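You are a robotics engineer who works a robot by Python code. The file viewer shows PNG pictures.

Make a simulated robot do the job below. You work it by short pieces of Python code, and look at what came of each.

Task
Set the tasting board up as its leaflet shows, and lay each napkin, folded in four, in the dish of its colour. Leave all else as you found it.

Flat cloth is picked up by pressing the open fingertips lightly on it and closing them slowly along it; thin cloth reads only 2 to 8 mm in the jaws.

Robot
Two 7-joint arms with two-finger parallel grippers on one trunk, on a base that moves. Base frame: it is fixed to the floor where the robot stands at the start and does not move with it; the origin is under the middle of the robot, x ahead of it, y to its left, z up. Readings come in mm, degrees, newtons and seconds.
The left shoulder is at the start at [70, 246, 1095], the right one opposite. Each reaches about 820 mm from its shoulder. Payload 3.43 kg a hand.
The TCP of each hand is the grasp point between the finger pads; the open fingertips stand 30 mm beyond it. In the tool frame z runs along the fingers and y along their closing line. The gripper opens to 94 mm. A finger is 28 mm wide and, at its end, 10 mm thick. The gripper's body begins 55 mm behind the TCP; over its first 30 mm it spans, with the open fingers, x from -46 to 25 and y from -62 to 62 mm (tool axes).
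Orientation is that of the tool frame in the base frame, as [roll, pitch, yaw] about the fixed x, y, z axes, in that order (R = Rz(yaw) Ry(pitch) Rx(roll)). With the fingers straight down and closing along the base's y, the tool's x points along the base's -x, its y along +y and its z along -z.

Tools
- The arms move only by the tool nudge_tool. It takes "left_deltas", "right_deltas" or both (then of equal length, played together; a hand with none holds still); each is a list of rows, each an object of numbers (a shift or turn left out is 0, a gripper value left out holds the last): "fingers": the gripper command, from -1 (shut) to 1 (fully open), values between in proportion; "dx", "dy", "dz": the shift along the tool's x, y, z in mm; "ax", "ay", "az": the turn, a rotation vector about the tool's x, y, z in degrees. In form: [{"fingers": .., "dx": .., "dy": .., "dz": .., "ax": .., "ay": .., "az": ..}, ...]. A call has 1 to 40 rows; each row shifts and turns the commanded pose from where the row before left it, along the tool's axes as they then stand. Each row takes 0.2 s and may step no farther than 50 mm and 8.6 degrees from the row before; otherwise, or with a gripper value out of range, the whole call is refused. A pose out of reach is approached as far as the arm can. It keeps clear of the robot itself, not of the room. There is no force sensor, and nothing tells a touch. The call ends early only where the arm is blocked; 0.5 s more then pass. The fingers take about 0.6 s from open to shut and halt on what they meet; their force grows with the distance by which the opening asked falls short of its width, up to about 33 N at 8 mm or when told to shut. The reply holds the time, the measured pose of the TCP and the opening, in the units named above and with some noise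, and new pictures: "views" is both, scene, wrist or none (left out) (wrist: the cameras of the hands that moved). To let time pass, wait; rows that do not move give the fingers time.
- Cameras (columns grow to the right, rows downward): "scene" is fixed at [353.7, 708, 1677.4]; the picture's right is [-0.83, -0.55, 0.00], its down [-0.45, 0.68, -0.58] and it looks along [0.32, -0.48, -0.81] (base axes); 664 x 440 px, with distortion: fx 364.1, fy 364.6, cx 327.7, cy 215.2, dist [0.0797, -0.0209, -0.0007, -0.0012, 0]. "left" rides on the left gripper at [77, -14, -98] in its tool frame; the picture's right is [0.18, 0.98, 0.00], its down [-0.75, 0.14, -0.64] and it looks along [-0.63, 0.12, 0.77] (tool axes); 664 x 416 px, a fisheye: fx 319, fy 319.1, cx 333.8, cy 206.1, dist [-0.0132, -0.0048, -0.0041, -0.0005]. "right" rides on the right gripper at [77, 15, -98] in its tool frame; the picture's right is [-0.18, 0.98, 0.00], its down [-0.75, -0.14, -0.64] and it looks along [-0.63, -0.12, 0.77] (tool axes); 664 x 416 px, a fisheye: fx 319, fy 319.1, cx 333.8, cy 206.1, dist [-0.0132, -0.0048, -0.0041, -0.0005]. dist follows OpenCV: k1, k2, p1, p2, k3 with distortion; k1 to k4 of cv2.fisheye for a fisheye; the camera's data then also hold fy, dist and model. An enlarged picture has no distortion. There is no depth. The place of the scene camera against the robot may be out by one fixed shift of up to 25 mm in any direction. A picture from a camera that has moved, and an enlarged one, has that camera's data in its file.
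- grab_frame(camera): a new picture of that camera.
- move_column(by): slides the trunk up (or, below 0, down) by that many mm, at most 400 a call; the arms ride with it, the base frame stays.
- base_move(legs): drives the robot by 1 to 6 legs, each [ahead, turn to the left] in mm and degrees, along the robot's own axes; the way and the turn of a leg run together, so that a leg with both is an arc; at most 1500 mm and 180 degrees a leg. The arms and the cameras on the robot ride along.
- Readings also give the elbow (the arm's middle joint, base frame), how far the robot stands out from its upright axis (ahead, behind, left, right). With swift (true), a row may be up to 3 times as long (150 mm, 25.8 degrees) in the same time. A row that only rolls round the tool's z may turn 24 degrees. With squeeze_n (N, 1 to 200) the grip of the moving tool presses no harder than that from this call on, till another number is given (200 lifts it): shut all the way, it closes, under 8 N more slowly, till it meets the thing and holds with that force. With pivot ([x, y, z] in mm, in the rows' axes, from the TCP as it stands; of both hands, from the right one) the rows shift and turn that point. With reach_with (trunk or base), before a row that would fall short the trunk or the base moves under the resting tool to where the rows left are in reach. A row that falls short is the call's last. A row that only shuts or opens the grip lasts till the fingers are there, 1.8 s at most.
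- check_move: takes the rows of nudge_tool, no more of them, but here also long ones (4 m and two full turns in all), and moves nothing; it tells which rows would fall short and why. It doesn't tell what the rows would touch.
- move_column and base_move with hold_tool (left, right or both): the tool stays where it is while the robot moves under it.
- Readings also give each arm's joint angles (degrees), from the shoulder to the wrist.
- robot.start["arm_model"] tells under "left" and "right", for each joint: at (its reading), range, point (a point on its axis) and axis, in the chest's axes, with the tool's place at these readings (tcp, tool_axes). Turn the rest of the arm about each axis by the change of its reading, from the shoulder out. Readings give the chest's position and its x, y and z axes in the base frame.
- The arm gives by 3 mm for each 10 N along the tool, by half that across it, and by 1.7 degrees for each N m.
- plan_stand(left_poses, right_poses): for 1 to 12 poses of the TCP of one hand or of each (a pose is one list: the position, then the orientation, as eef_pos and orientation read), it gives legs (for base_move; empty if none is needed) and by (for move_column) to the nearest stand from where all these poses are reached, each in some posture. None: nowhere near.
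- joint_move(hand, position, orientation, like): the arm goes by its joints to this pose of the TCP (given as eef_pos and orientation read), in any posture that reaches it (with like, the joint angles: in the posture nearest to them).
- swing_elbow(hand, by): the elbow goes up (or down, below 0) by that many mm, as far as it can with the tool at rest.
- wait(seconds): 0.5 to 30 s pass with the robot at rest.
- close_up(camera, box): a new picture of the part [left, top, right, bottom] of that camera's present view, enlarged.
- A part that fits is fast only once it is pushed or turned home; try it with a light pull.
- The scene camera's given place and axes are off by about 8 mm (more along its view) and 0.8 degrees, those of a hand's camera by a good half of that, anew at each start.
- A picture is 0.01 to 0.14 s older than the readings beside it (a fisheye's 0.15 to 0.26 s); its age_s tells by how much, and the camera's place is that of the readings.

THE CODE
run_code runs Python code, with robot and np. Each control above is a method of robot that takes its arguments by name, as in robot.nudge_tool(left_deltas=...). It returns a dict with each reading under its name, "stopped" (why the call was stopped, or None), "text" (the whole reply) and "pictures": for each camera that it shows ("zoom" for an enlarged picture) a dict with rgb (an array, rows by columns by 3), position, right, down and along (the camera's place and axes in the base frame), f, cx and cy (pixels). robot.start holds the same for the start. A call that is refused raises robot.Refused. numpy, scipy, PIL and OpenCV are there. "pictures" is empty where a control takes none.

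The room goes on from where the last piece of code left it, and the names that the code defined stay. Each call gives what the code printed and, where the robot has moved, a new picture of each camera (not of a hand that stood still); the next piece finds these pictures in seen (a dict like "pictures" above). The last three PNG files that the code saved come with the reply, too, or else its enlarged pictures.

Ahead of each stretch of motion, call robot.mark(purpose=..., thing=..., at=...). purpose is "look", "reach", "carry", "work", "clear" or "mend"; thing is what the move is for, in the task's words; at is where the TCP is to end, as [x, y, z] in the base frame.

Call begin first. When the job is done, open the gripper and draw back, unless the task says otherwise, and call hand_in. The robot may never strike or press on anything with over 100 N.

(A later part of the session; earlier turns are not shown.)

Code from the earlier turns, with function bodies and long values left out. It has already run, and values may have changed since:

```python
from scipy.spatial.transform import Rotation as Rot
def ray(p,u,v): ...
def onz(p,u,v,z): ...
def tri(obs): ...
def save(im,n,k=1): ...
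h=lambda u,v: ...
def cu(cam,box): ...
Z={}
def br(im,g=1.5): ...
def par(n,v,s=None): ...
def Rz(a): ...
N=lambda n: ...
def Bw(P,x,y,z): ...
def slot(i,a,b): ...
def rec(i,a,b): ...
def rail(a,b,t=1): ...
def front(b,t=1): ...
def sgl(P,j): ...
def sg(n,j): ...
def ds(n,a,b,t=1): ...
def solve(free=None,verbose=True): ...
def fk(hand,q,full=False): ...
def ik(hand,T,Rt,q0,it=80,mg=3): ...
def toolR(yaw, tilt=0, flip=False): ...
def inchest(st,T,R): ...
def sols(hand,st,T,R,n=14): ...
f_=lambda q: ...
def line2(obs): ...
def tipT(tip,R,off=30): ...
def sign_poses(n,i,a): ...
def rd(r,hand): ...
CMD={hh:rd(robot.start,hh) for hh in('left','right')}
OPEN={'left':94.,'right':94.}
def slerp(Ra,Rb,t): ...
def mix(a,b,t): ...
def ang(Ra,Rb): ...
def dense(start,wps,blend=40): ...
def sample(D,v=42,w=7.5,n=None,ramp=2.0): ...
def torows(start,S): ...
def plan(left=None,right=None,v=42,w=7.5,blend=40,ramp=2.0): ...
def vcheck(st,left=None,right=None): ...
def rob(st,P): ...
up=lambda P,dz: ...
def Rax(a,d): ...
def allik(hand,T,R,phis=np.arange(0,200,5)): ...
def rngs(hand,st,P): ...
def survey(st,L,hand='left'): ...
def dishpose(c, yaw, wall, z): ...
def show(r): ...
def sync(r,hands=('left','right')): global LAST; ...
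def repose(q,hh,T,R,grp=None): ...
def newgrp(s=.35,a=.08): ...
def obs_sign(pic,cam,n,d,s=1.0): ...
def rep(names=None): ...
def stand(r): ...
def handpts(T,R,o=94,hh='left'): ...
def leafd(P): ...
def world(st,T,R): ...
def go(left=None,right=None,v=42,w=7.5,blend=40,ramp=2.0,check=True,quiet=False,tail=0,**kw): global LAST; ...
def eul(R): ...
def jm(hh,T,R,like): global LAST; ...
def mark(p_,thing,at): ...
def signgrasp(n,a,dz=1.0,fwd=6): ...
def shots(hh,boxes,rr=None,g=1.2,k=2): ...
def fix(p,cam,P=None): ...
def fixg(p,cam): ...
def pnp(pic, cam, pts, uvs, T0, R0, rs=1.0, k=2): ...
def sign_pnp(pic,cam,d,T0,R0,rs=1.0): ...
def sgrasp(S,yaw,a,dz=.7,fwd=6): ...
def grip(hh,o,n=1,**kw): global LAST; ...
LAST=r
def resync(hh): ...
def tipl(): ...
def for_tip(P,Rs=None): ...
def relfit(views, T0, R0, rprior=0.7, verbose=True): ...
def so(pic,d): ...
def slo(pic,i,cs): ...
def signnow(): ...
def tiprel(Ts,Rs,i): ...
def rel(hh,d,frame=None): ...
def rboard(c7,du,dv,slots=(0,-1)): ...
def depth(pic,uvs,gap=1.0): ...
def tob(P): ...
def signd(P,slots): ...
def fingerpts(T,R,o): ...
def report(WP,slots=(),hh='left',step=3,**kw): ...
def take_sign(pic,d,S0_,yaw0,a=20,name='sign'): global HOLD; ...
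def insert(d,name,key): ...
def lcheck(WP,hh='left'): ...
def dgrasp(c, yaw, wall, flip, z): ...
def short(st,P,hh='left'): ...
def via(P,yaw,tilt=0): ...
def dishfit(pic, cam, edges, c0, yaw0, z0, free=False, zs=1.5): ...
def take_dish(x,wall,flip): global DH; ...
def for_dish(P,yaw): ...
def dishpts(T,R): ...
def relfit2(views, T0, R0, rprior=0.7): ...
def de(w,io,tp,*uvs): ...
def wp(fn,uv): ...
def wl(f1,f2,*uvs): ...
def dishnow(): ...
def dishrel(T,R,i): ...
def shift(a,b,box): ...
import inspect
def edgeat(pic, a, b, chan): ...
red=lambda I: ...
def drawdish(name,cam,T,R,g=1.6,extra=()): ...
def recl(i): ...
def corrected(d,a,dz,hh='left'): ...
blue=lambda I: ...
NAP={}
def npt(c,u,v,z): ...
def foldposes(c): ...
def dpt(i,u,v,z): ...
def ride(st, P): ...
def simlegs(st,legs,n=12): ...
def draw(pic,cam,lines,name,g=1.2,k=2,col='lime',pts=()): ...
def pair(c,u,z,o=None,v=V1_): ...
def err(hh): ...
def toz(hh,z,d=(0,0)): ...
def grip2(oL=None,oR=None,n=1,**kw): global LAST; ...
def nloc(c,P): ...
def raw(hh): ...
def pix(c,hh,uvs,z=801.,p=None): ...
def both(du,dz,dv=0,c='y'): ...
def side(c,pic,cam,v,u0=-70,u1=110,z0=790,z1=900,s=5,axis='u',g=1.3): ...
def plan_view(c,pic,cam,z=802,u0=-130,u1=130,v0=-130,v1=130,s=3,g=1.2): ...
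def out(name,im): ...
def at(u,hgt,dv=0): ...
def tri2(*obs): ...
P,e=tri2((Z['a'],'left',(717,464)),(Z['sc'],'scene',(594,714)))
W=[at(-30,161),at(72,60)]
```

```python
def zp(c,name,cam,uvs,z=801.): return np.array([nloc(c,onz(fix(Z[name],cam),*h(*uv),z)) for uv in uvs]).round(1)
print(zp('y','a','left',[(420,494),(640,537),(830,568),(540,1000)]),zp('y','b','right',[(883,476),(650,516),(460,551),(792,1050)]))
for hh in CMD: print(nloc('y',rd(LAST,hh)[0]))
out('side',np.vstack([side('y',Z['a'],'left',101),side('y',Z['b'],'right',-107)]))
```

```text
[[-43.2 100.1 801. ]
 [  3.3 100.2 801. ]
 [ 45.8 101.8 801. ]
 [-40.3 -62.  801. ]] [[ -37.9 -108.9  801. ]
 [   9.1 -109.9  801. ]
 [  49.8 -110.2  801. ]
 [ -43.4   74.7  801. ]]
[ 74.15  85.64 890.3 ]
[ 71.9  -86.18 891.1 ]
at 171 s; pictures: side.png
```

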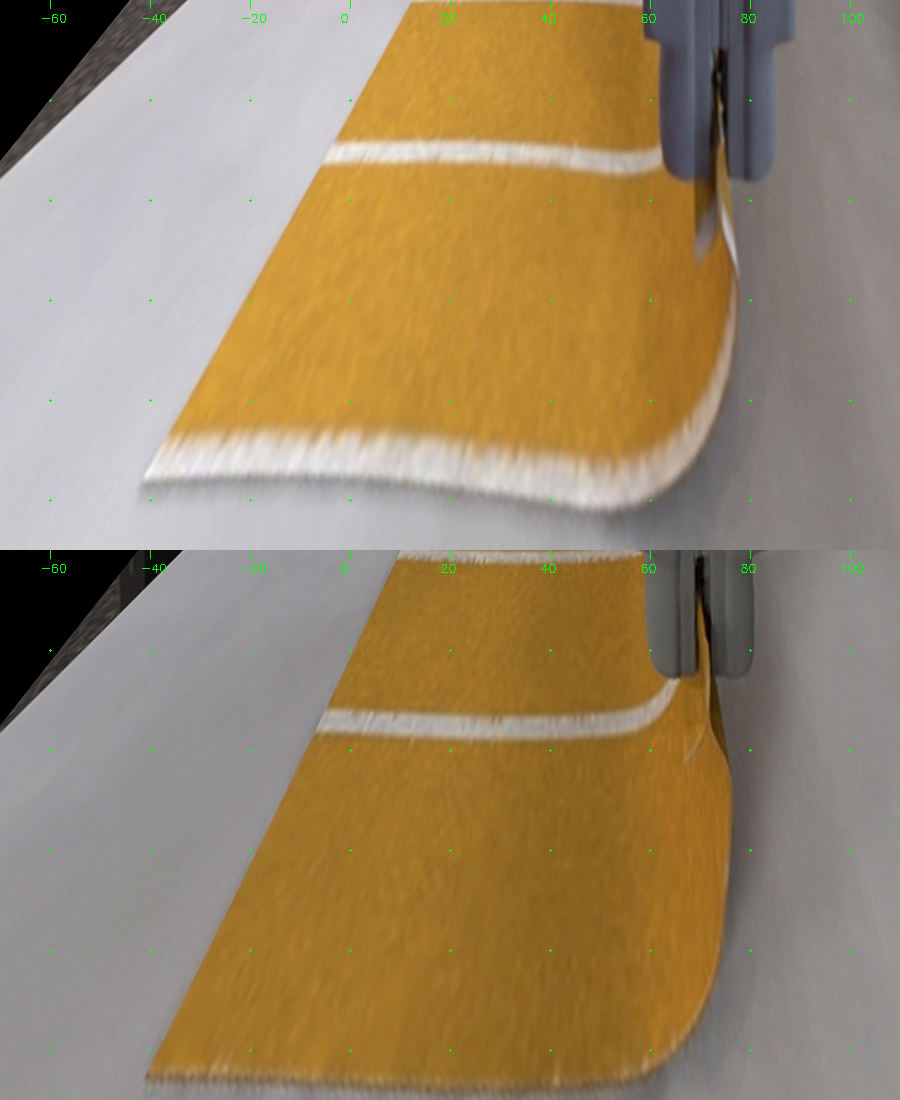

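```python
def nat(hh,c,u,v,z,o=None,e=None):
    e=err(hh) if e is None else e
    return (npt(c,u,v,z)-e,CMD[hh][1],o)
eL=np.array([.3,-1.,1.]); eR=np.array([-1.2,.3,-1.5])
WL=[nat('left','y',40,83,868,e=eL),nat('left','y',3,81,842,e=eL),nat('left','y',2.5,81,835,e=eL)]
WR=[nat('right','y',43,-88,869,e=eR),nat('right','y',8.5,-90,843,e=eR),nat('right','y',8,-90,836,e=eR)]
r=go(WL,WR,v=14,blend=10,ramp=3,tail=2)
for hh in CMD: print(nloc('y',rd(LAST,hh)[0]))
shots('left',{'a':[180,20,500,280]},g=1.3); shots('right',{'b':[164,20,484,280]},g=1.3)
```

```text
12 rows
None t 173.7 base [201.6, 325.6, -12.0] chest [197.7, 322.2, 1200.2]
  left [599.5 182.9 834.2] [179.9, 0.2, 95.0] open 2.0 err [ 1.9  -0.26  0.2 ] [-0.19 -0.12  0.18] q [ 45.   7. 110.  88.   3. 120. 135.] elbow [ 526.  510. 1001.]
  right [618.5  12.3 837.2] [-179.7, 0.3, -85.2] open 2.0 err [-0.45  0.38 -0.3 ] [ 0.32 -0.27 -0.02] q [108.  36.  38. 102. -67. -55. -37.] elbow [ 418. -137. 1252.]
[  4.16  81.61 834.2 ]
[  8.75 -89.99 837.2 ]
left given cam offset [ 75.65 -14.76 -98.29]
right given cam offset [ 78.03  14.21 -97.59]
at 174 s; pictures: scene, right, left, a.png, b.png
```

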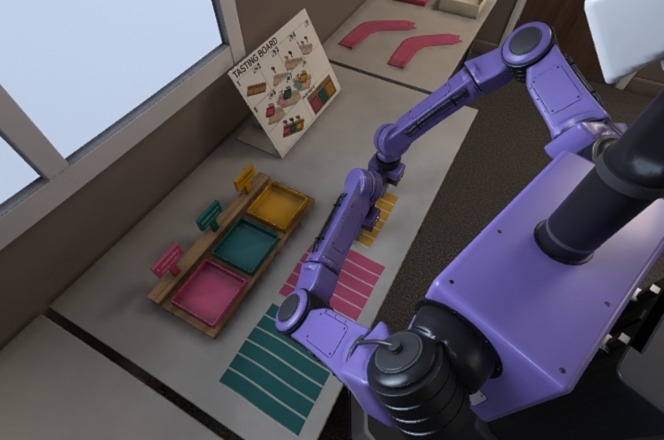

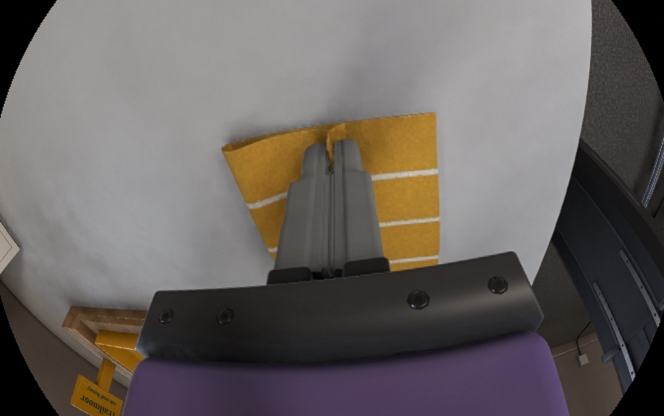

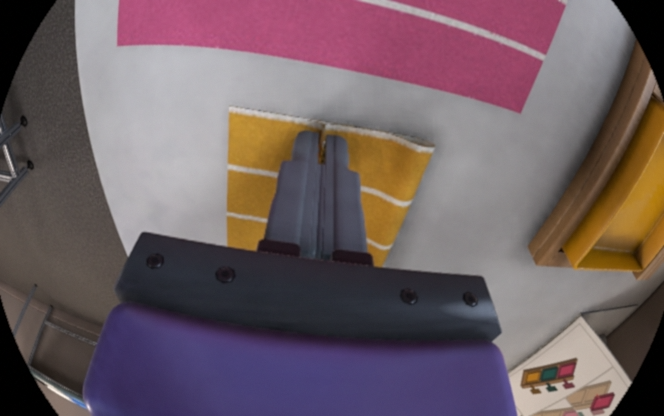

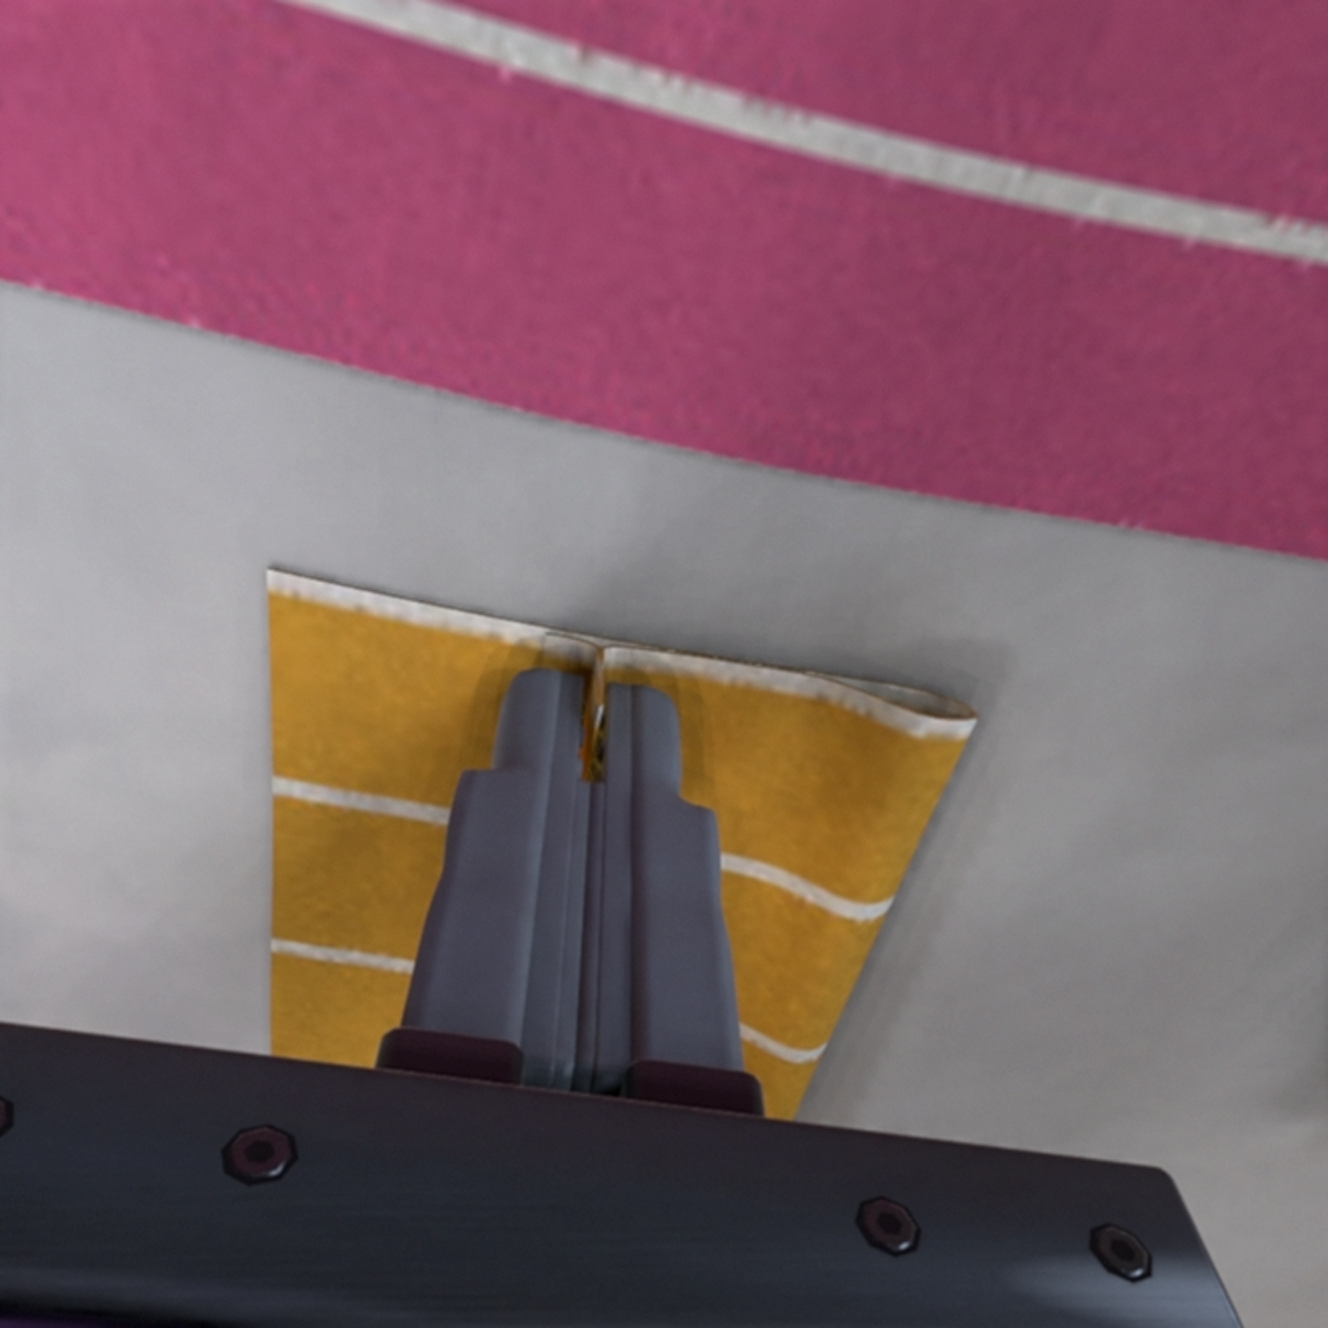

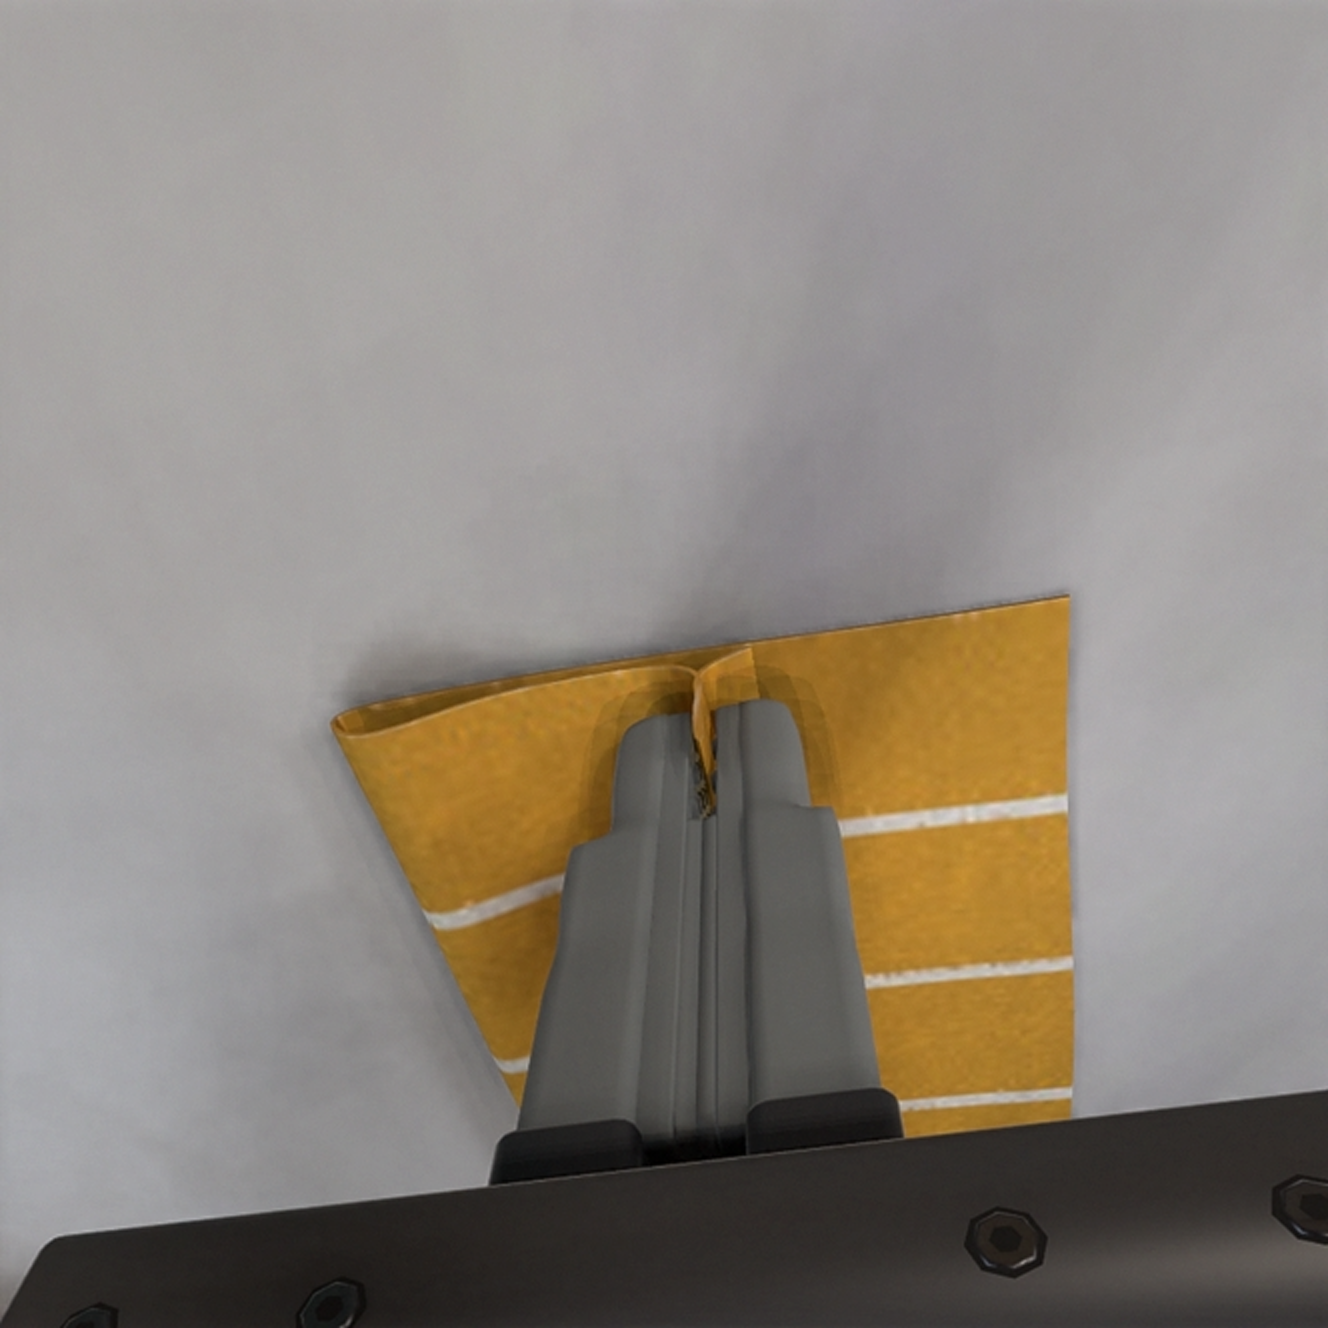

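```python
r=go([toz('left',830.8)],[toz('right',831.8)],v=3,ramp=1,tail=0)
F=Rz(NAP['y'][1]); OPEN['left']=OPEN['right']=0
r=go([(*rel('left',[-19.5,0,0],F),41)],[(*rel('right',[-19,0,0],F),41)],v=3.4,ramp=1,tail=2)
for hh in CMD: print(nloc('y',rd(LAST,hh)[0]))
shots('left',{'a':[200,20,520,280]},g=1.3); shots('right',{'b':[144,20,464,280]},g=1.3)
```

```text
3 rows
None t 174.7 base [201.6, 325.6, -12.0] chest [197.5, 322.3, 1200.3]
  left [599.2 183.2 832.5] [179.9, 0.1, 95.0] open 2.0 err [1.6  0.04 1.9 ] [-0.09 -0.11  0.18] q [ 45.   7. 110.  87.   3. 120. 135.] elbow [ 526.  512. 1002.]
  right [617.9  12.8 831.8] [-179.7, 0.2, -85.2] open 2.0 err [-1.05  0.88 -0.3 ] [ 0.22 -0.28 -0.02] q [107.  36.  38. 101. -67. -54. -37.] elbow [ 419. -135. 1250.]
9 rows
None t 176.5 base [201.6, 325.6, -12.0] chest [198.4, 322.2, 1199.0]
  left [579.4 180.9 831.5] [180.0, 0.3, 95.0] open 41.0 err [ 1.23 -0.62  0.9 ] [-0.3  -0.03  0.18] q [ 44.   7. 109.  90.   2. 121. 137.] elbow [522. 515. 997.]
  right [600.1  11.3 831.8] [-179.7, 0.0, -85.1] open 41.2 err [ 0.08  0.97 -0.3 ] [ 0.03 -0.3   0.08] q [108.  38.  36. 106. -71. -54. -34.] elbow [ 408. -144. 1252.]
[-16.04  81.3  831.5 ]
[ -9.67 -89.44 831.8 ]
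left given cam offset [ 77.97 -14.72 -98.61]
right given cam offset [ 77.57  13.67 -97.57]
at 177 s; pictures: scene, right, left, a.png, b.png
```

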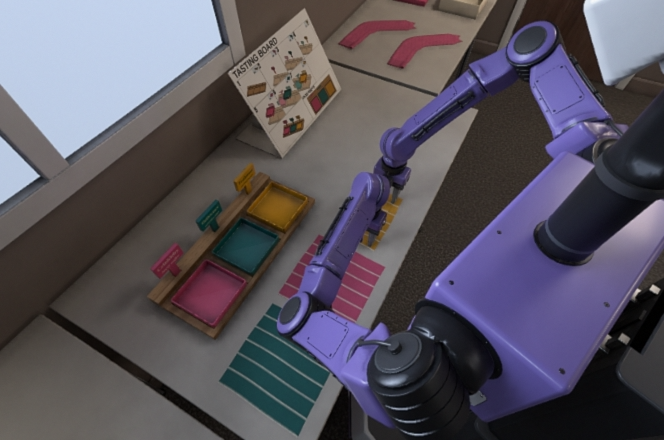

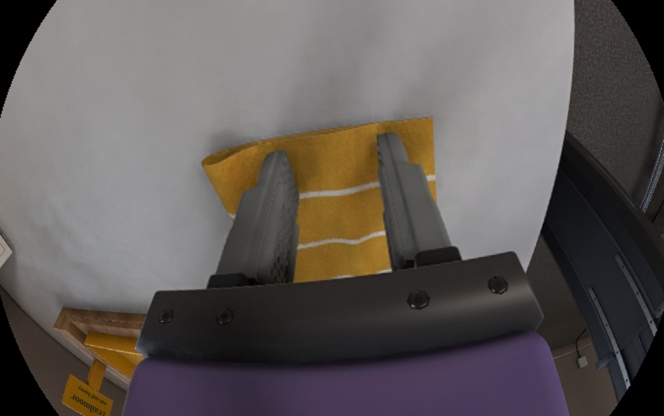

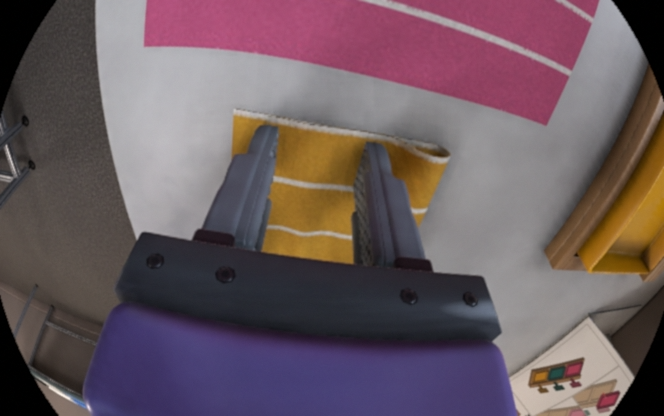

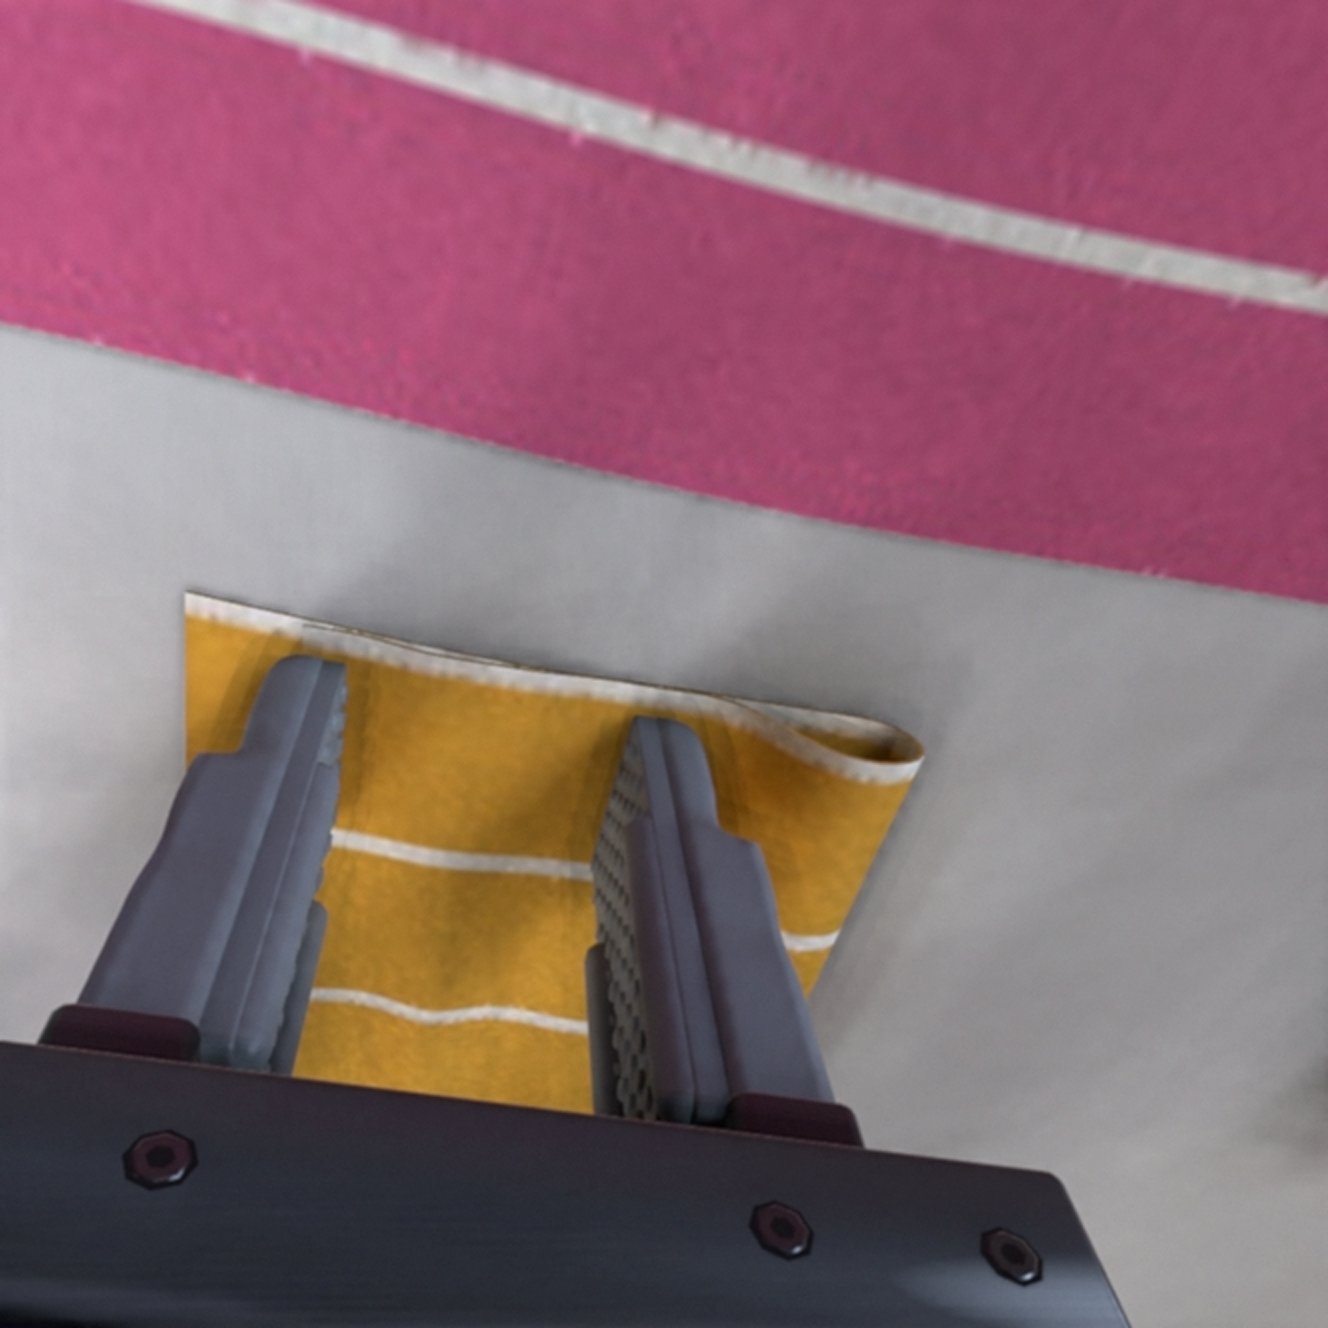

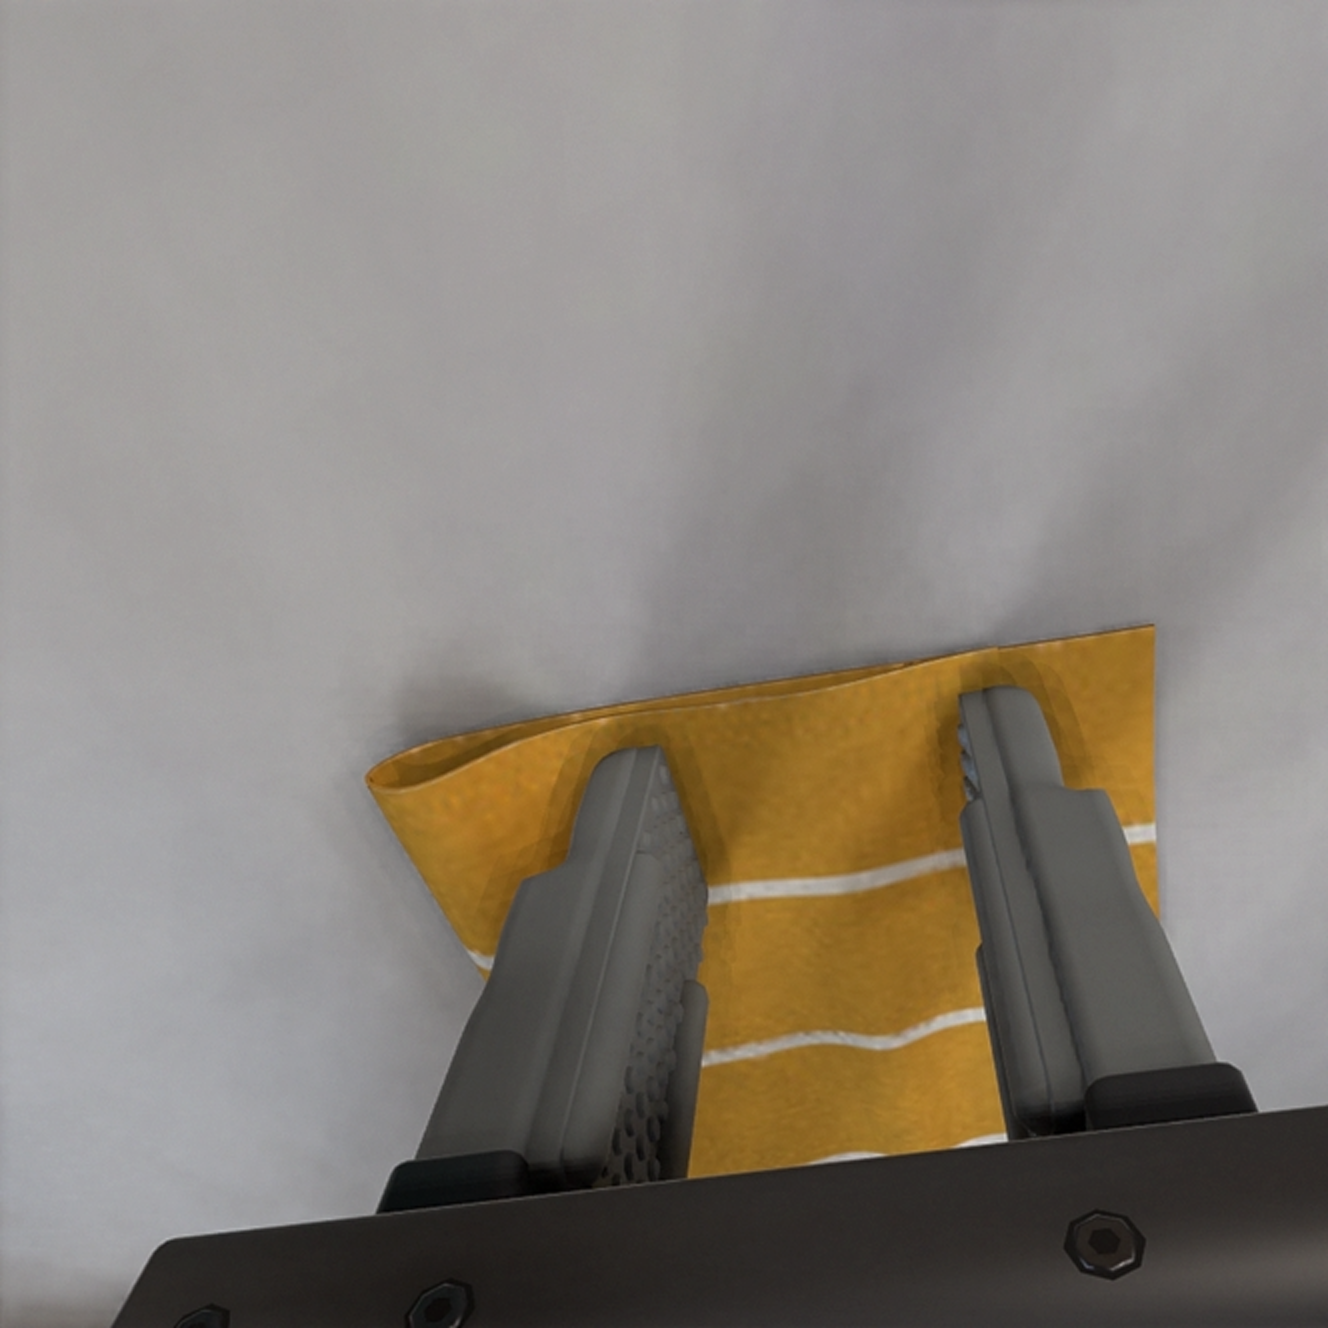

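```python
print(zp('y','a','left',[(186,591),(303,626),(925,757)],802),zp('y','b','right',[(1154,625),(997,648),(366,778)],802))
r=go([rel('left',[-20,0,0],F)],[rel('right',[-22,0,-.5],F)],v=4.5,ramp=1,tail=2)
for hh in CMD: print(nloc('y',rd(LAST,hh)[0]))
shots('left',{'a':[200,20,520,280]},g=1.3); shots('right',{'b':[144,20,464,280]},g=1.3)
```

```text
[[-59.3 101.  802. ]
 [-43.6  99.1 802. ]
 [ 49.5  96.4 802. ]] [[ -57.  -108.5  802. ]
 [ -36.5 -109.   802. ]
 [  55.9 -105.5  802. ]]
8 rows
None t 178.2 base [201.6, 325.6, -12.0] chest [197.7, 322.4, 1201.6]
  left [559.1 179.3 832.5] [-179.9, 0.3, 94.9] open 40.8 err [ 0.86 -0.54  1.9 ] [-0.31  0.07  0.08] q [ 42.   7. 108.  93.  -0. 122. 138.] elbow [515. 513. 990.]
  right [578.1   8.3 831.7] [-179.7, -0.1, -85.1] open 41.2 err [ 0.   -0.18  0.1 ] [-0.07 -0.31  0.08] q [110.  40.  34. 110. -75. -52. -32.] elbow [ 400. -150. 1259.]
[-36.4   81.42 832.5 ]
[-31.84 -90.58 831.7 ]
left given cam offset [ 77.72 -15.84 -96.98]
right given cam offset [ 77.02  13.91 -97.24]
at 178 s; pictures: scene, right, left, a.png, b.png
```

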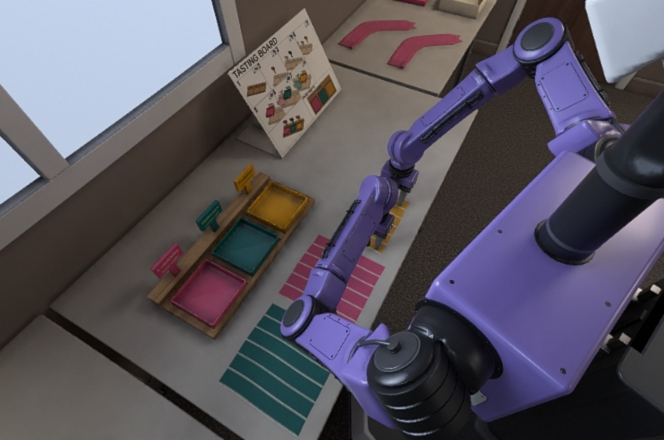

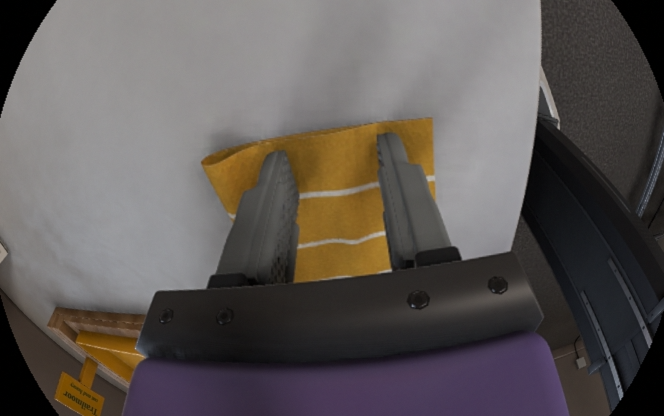

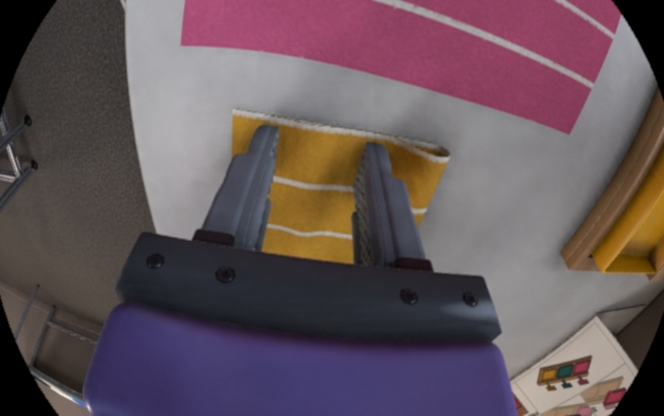

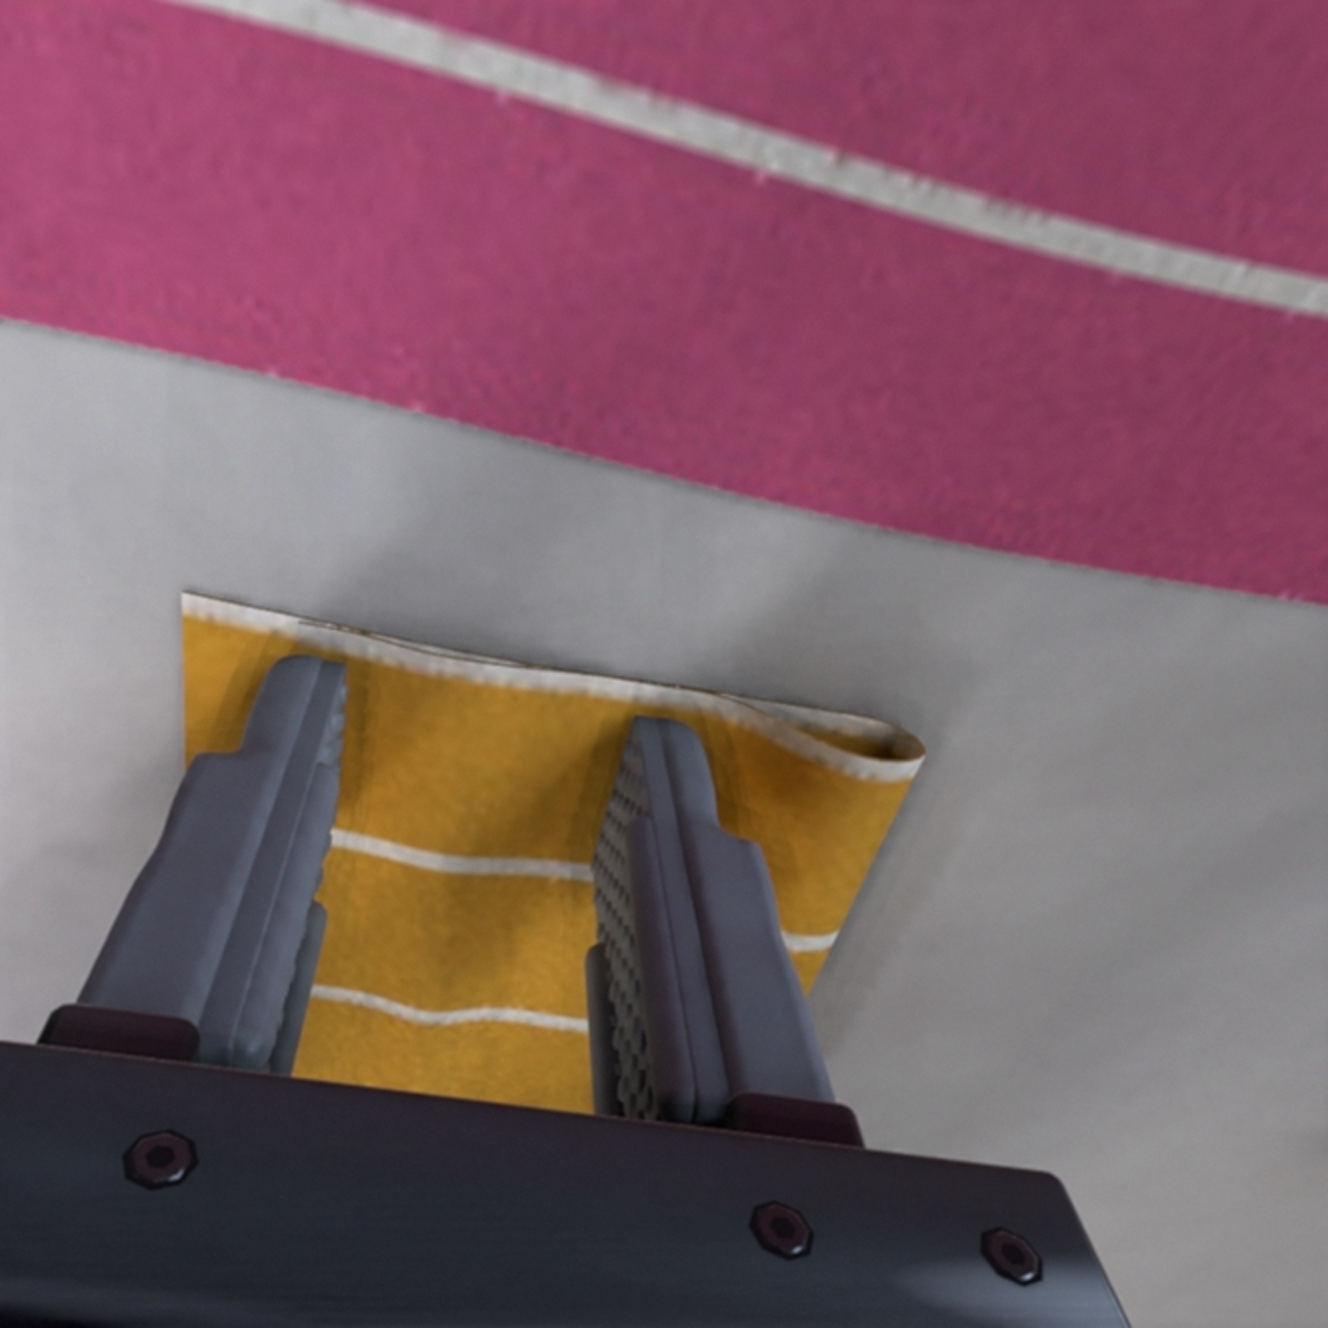

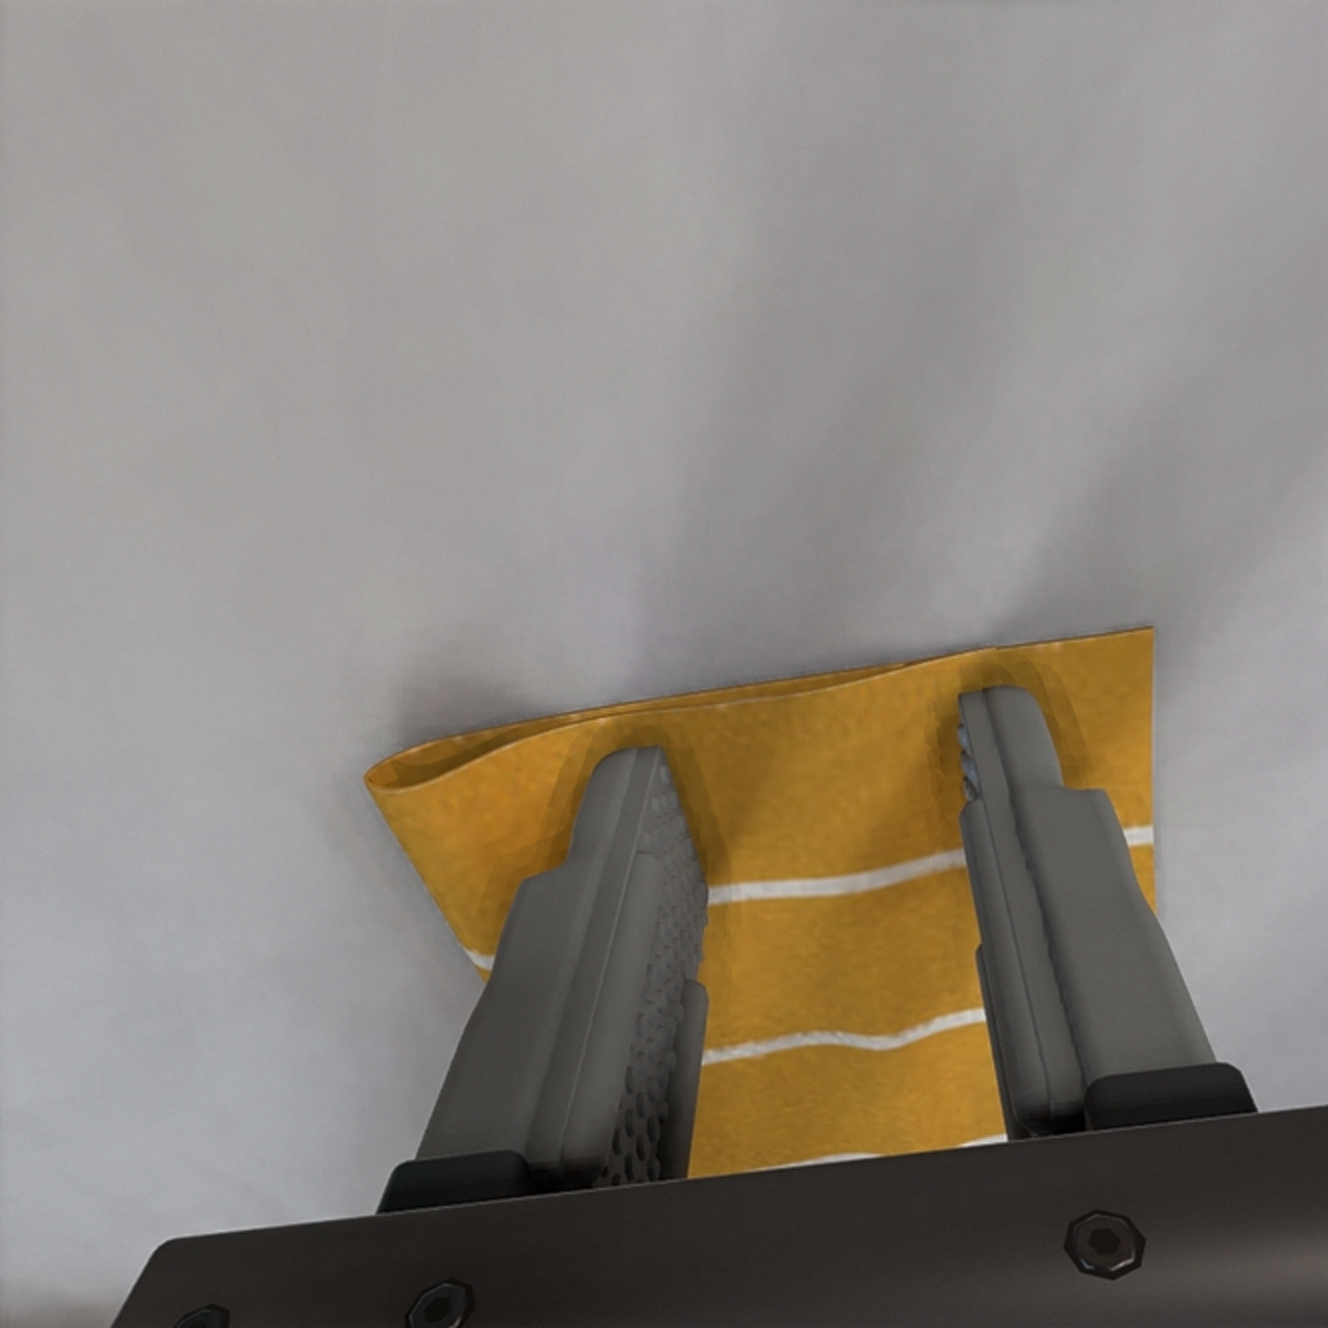

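```python
a_=zp('y','a','left',[(182,591),(299,623),(700,687),(820,710)],801.5); b_=zp('y','b','right',[(1154,628),(997,648),(600,712),(470,733)],801.5); print(a_,b_)
out('side',np.vstack([side('y',Z['a'],'left',a_[2,1],-90,50,790,830,8),side('y',Z['b'],'right',b_[2,1],-90,50,790,830,8)]))
Z['sc']=cu('scene',[350,180,430,260]); save(br(Z['sc']['rgb'],1.4),'sc.png',2)
```

```text
[[-80.6 100.4 801.5]
 [-64.8  98.9 801.5]
 [ -7.2 100.3 801.5]
 [ 11.3 100.2 801.5]] [[ -79.3 -109.1  801.5]
 [ -58.7 -110.   801.5]
 [  -3.3 -110.5  801.5]
 [  16.  -110.7  801.5]]
at 178 s; pictures: side.png, sc.png
```

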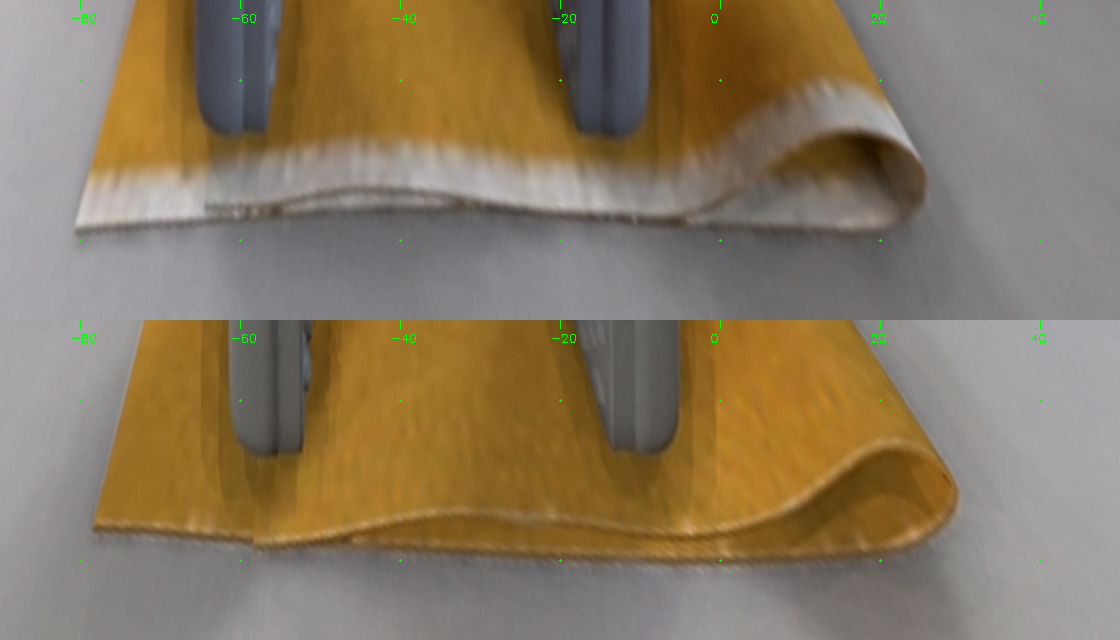

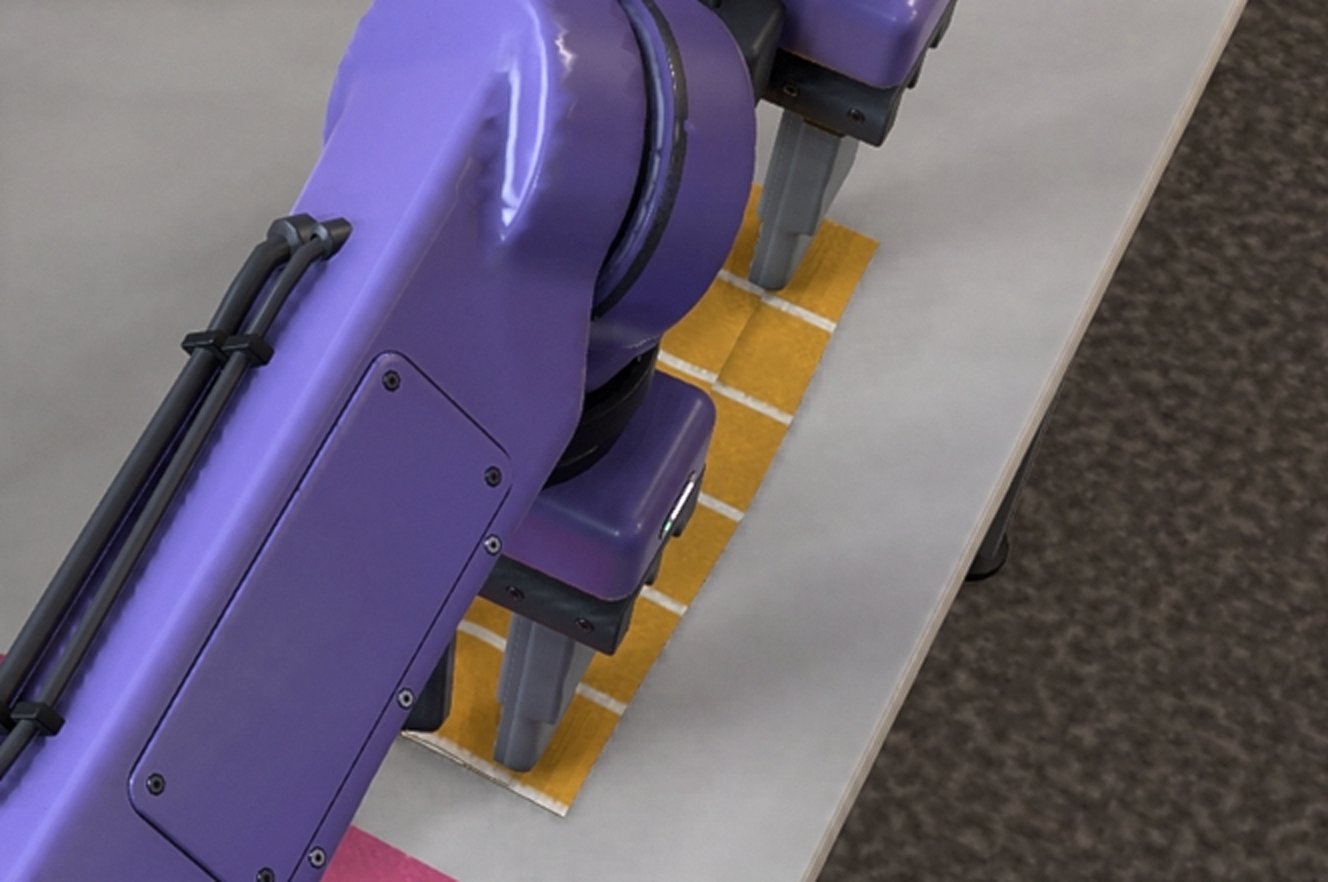

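```python
ZT={'left':800.7,'right':801.6}; EE={'left':np.array([.9,-.5,.3]),'right':np.array([-.5,.2,-1.])}
def pinpose(hh,c,uface,v,o,dz,tilt=3.2):
    yw=NAP[c][1]; R=Rz(yw)@Rot.from_euler('y',-tilt,degrees=True).as_matrix()@toolR(-90 if hh=='left' else 90)
    s=-np.sign(R[0,1]); return (npt(c,uface,v,ZT[hh]+dz)-R@[0,s*o/2,30]-EE[hh],R,o)
VV={'left':76,'right':-85}; UF={'left':-74.8,'right':-73.5}
mark('mend','yellow napkin',pinpose('left','y',UF['left'],76,94,0)[0])
W={hh:[(*up(CMD[hh],16),OPEN[hh]),pinpose(hh,'y',UF[hh],VV[hh],94,16),pinpose(hh,'y',UF[hh],VV[hh],94,9)] for hh in CMD}
r=go(W['left'],W['right'],v=8,blend=5,ramp=1,tail=1)
r=go(*[[pinpose(hh,'y',UF[hh],VV[hh],94,-1.2)] for hh in('left','right')],v=4,ramp=1,tail=2)
shots('left',{'a':[160,20,500,280]},g=1.3); shots('right',{'b':[164,20,504,280]},g=1.3)
out('side',np.vstack([side('y',Z['a'],'left',100.3,-90,50,790,830,8),side('y',Z['b'],'right',-110.3,-90,50,790,830,8)]))
```

```text
6 rows
None t 179.6 base [201.6, 325.6, -12.0] chest [197.9, 320.0, 1202.4]
  left [567.7 174.4 843.6] [176.7, 0.1, 95.0] open 94.0 err [ 2.22 -0.58  1.62] [-0.09 -0.11  0.18] q [ 44.   6. 107.  93.  -2. 124. 139.] elbow [522. 504. 999.]
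  right [580.8  12.6 844.4] [-176.9, 0.2, -85.2] open 93.2 err [-0.91 -1.36  0.22] [ 0.19  0.12 -0.02] q [112.  42.  34. 113. -78. -52. -29.] elbow [ 393. -157. 1262.]
6 rows
None t 180.9 base [201.6, 325.6, -12.0] chest [197.7, 320.3, 1202.5]
  left [566.2 173.9 833.1] [176.8, 0.2, 95.0] open 93.9 err [ 0.72 -1.08  1.32] [-0.2  -0.02  0.18] q [ 43.   6. 107.  92.  -2. 122. 139.] elbow [519. 510. 999.]
  right [582.   12.3 833.4] [-176.9, 0.2, -85.2] open 93.2 err [ 0.29 -1.66 -0.58] [ 0.19  0.12 -0.02] q [110.  41.  34. 111. -79. -50. -29.] elbow [ 398. -150. 1260.]
left given cam offset [  77.74  -14.91 -100.06]
right given cam offset [ 76.26  13.55 -97.04]
at 181 s; pictures: scene, right, left, a.png, b.png, side.png
```

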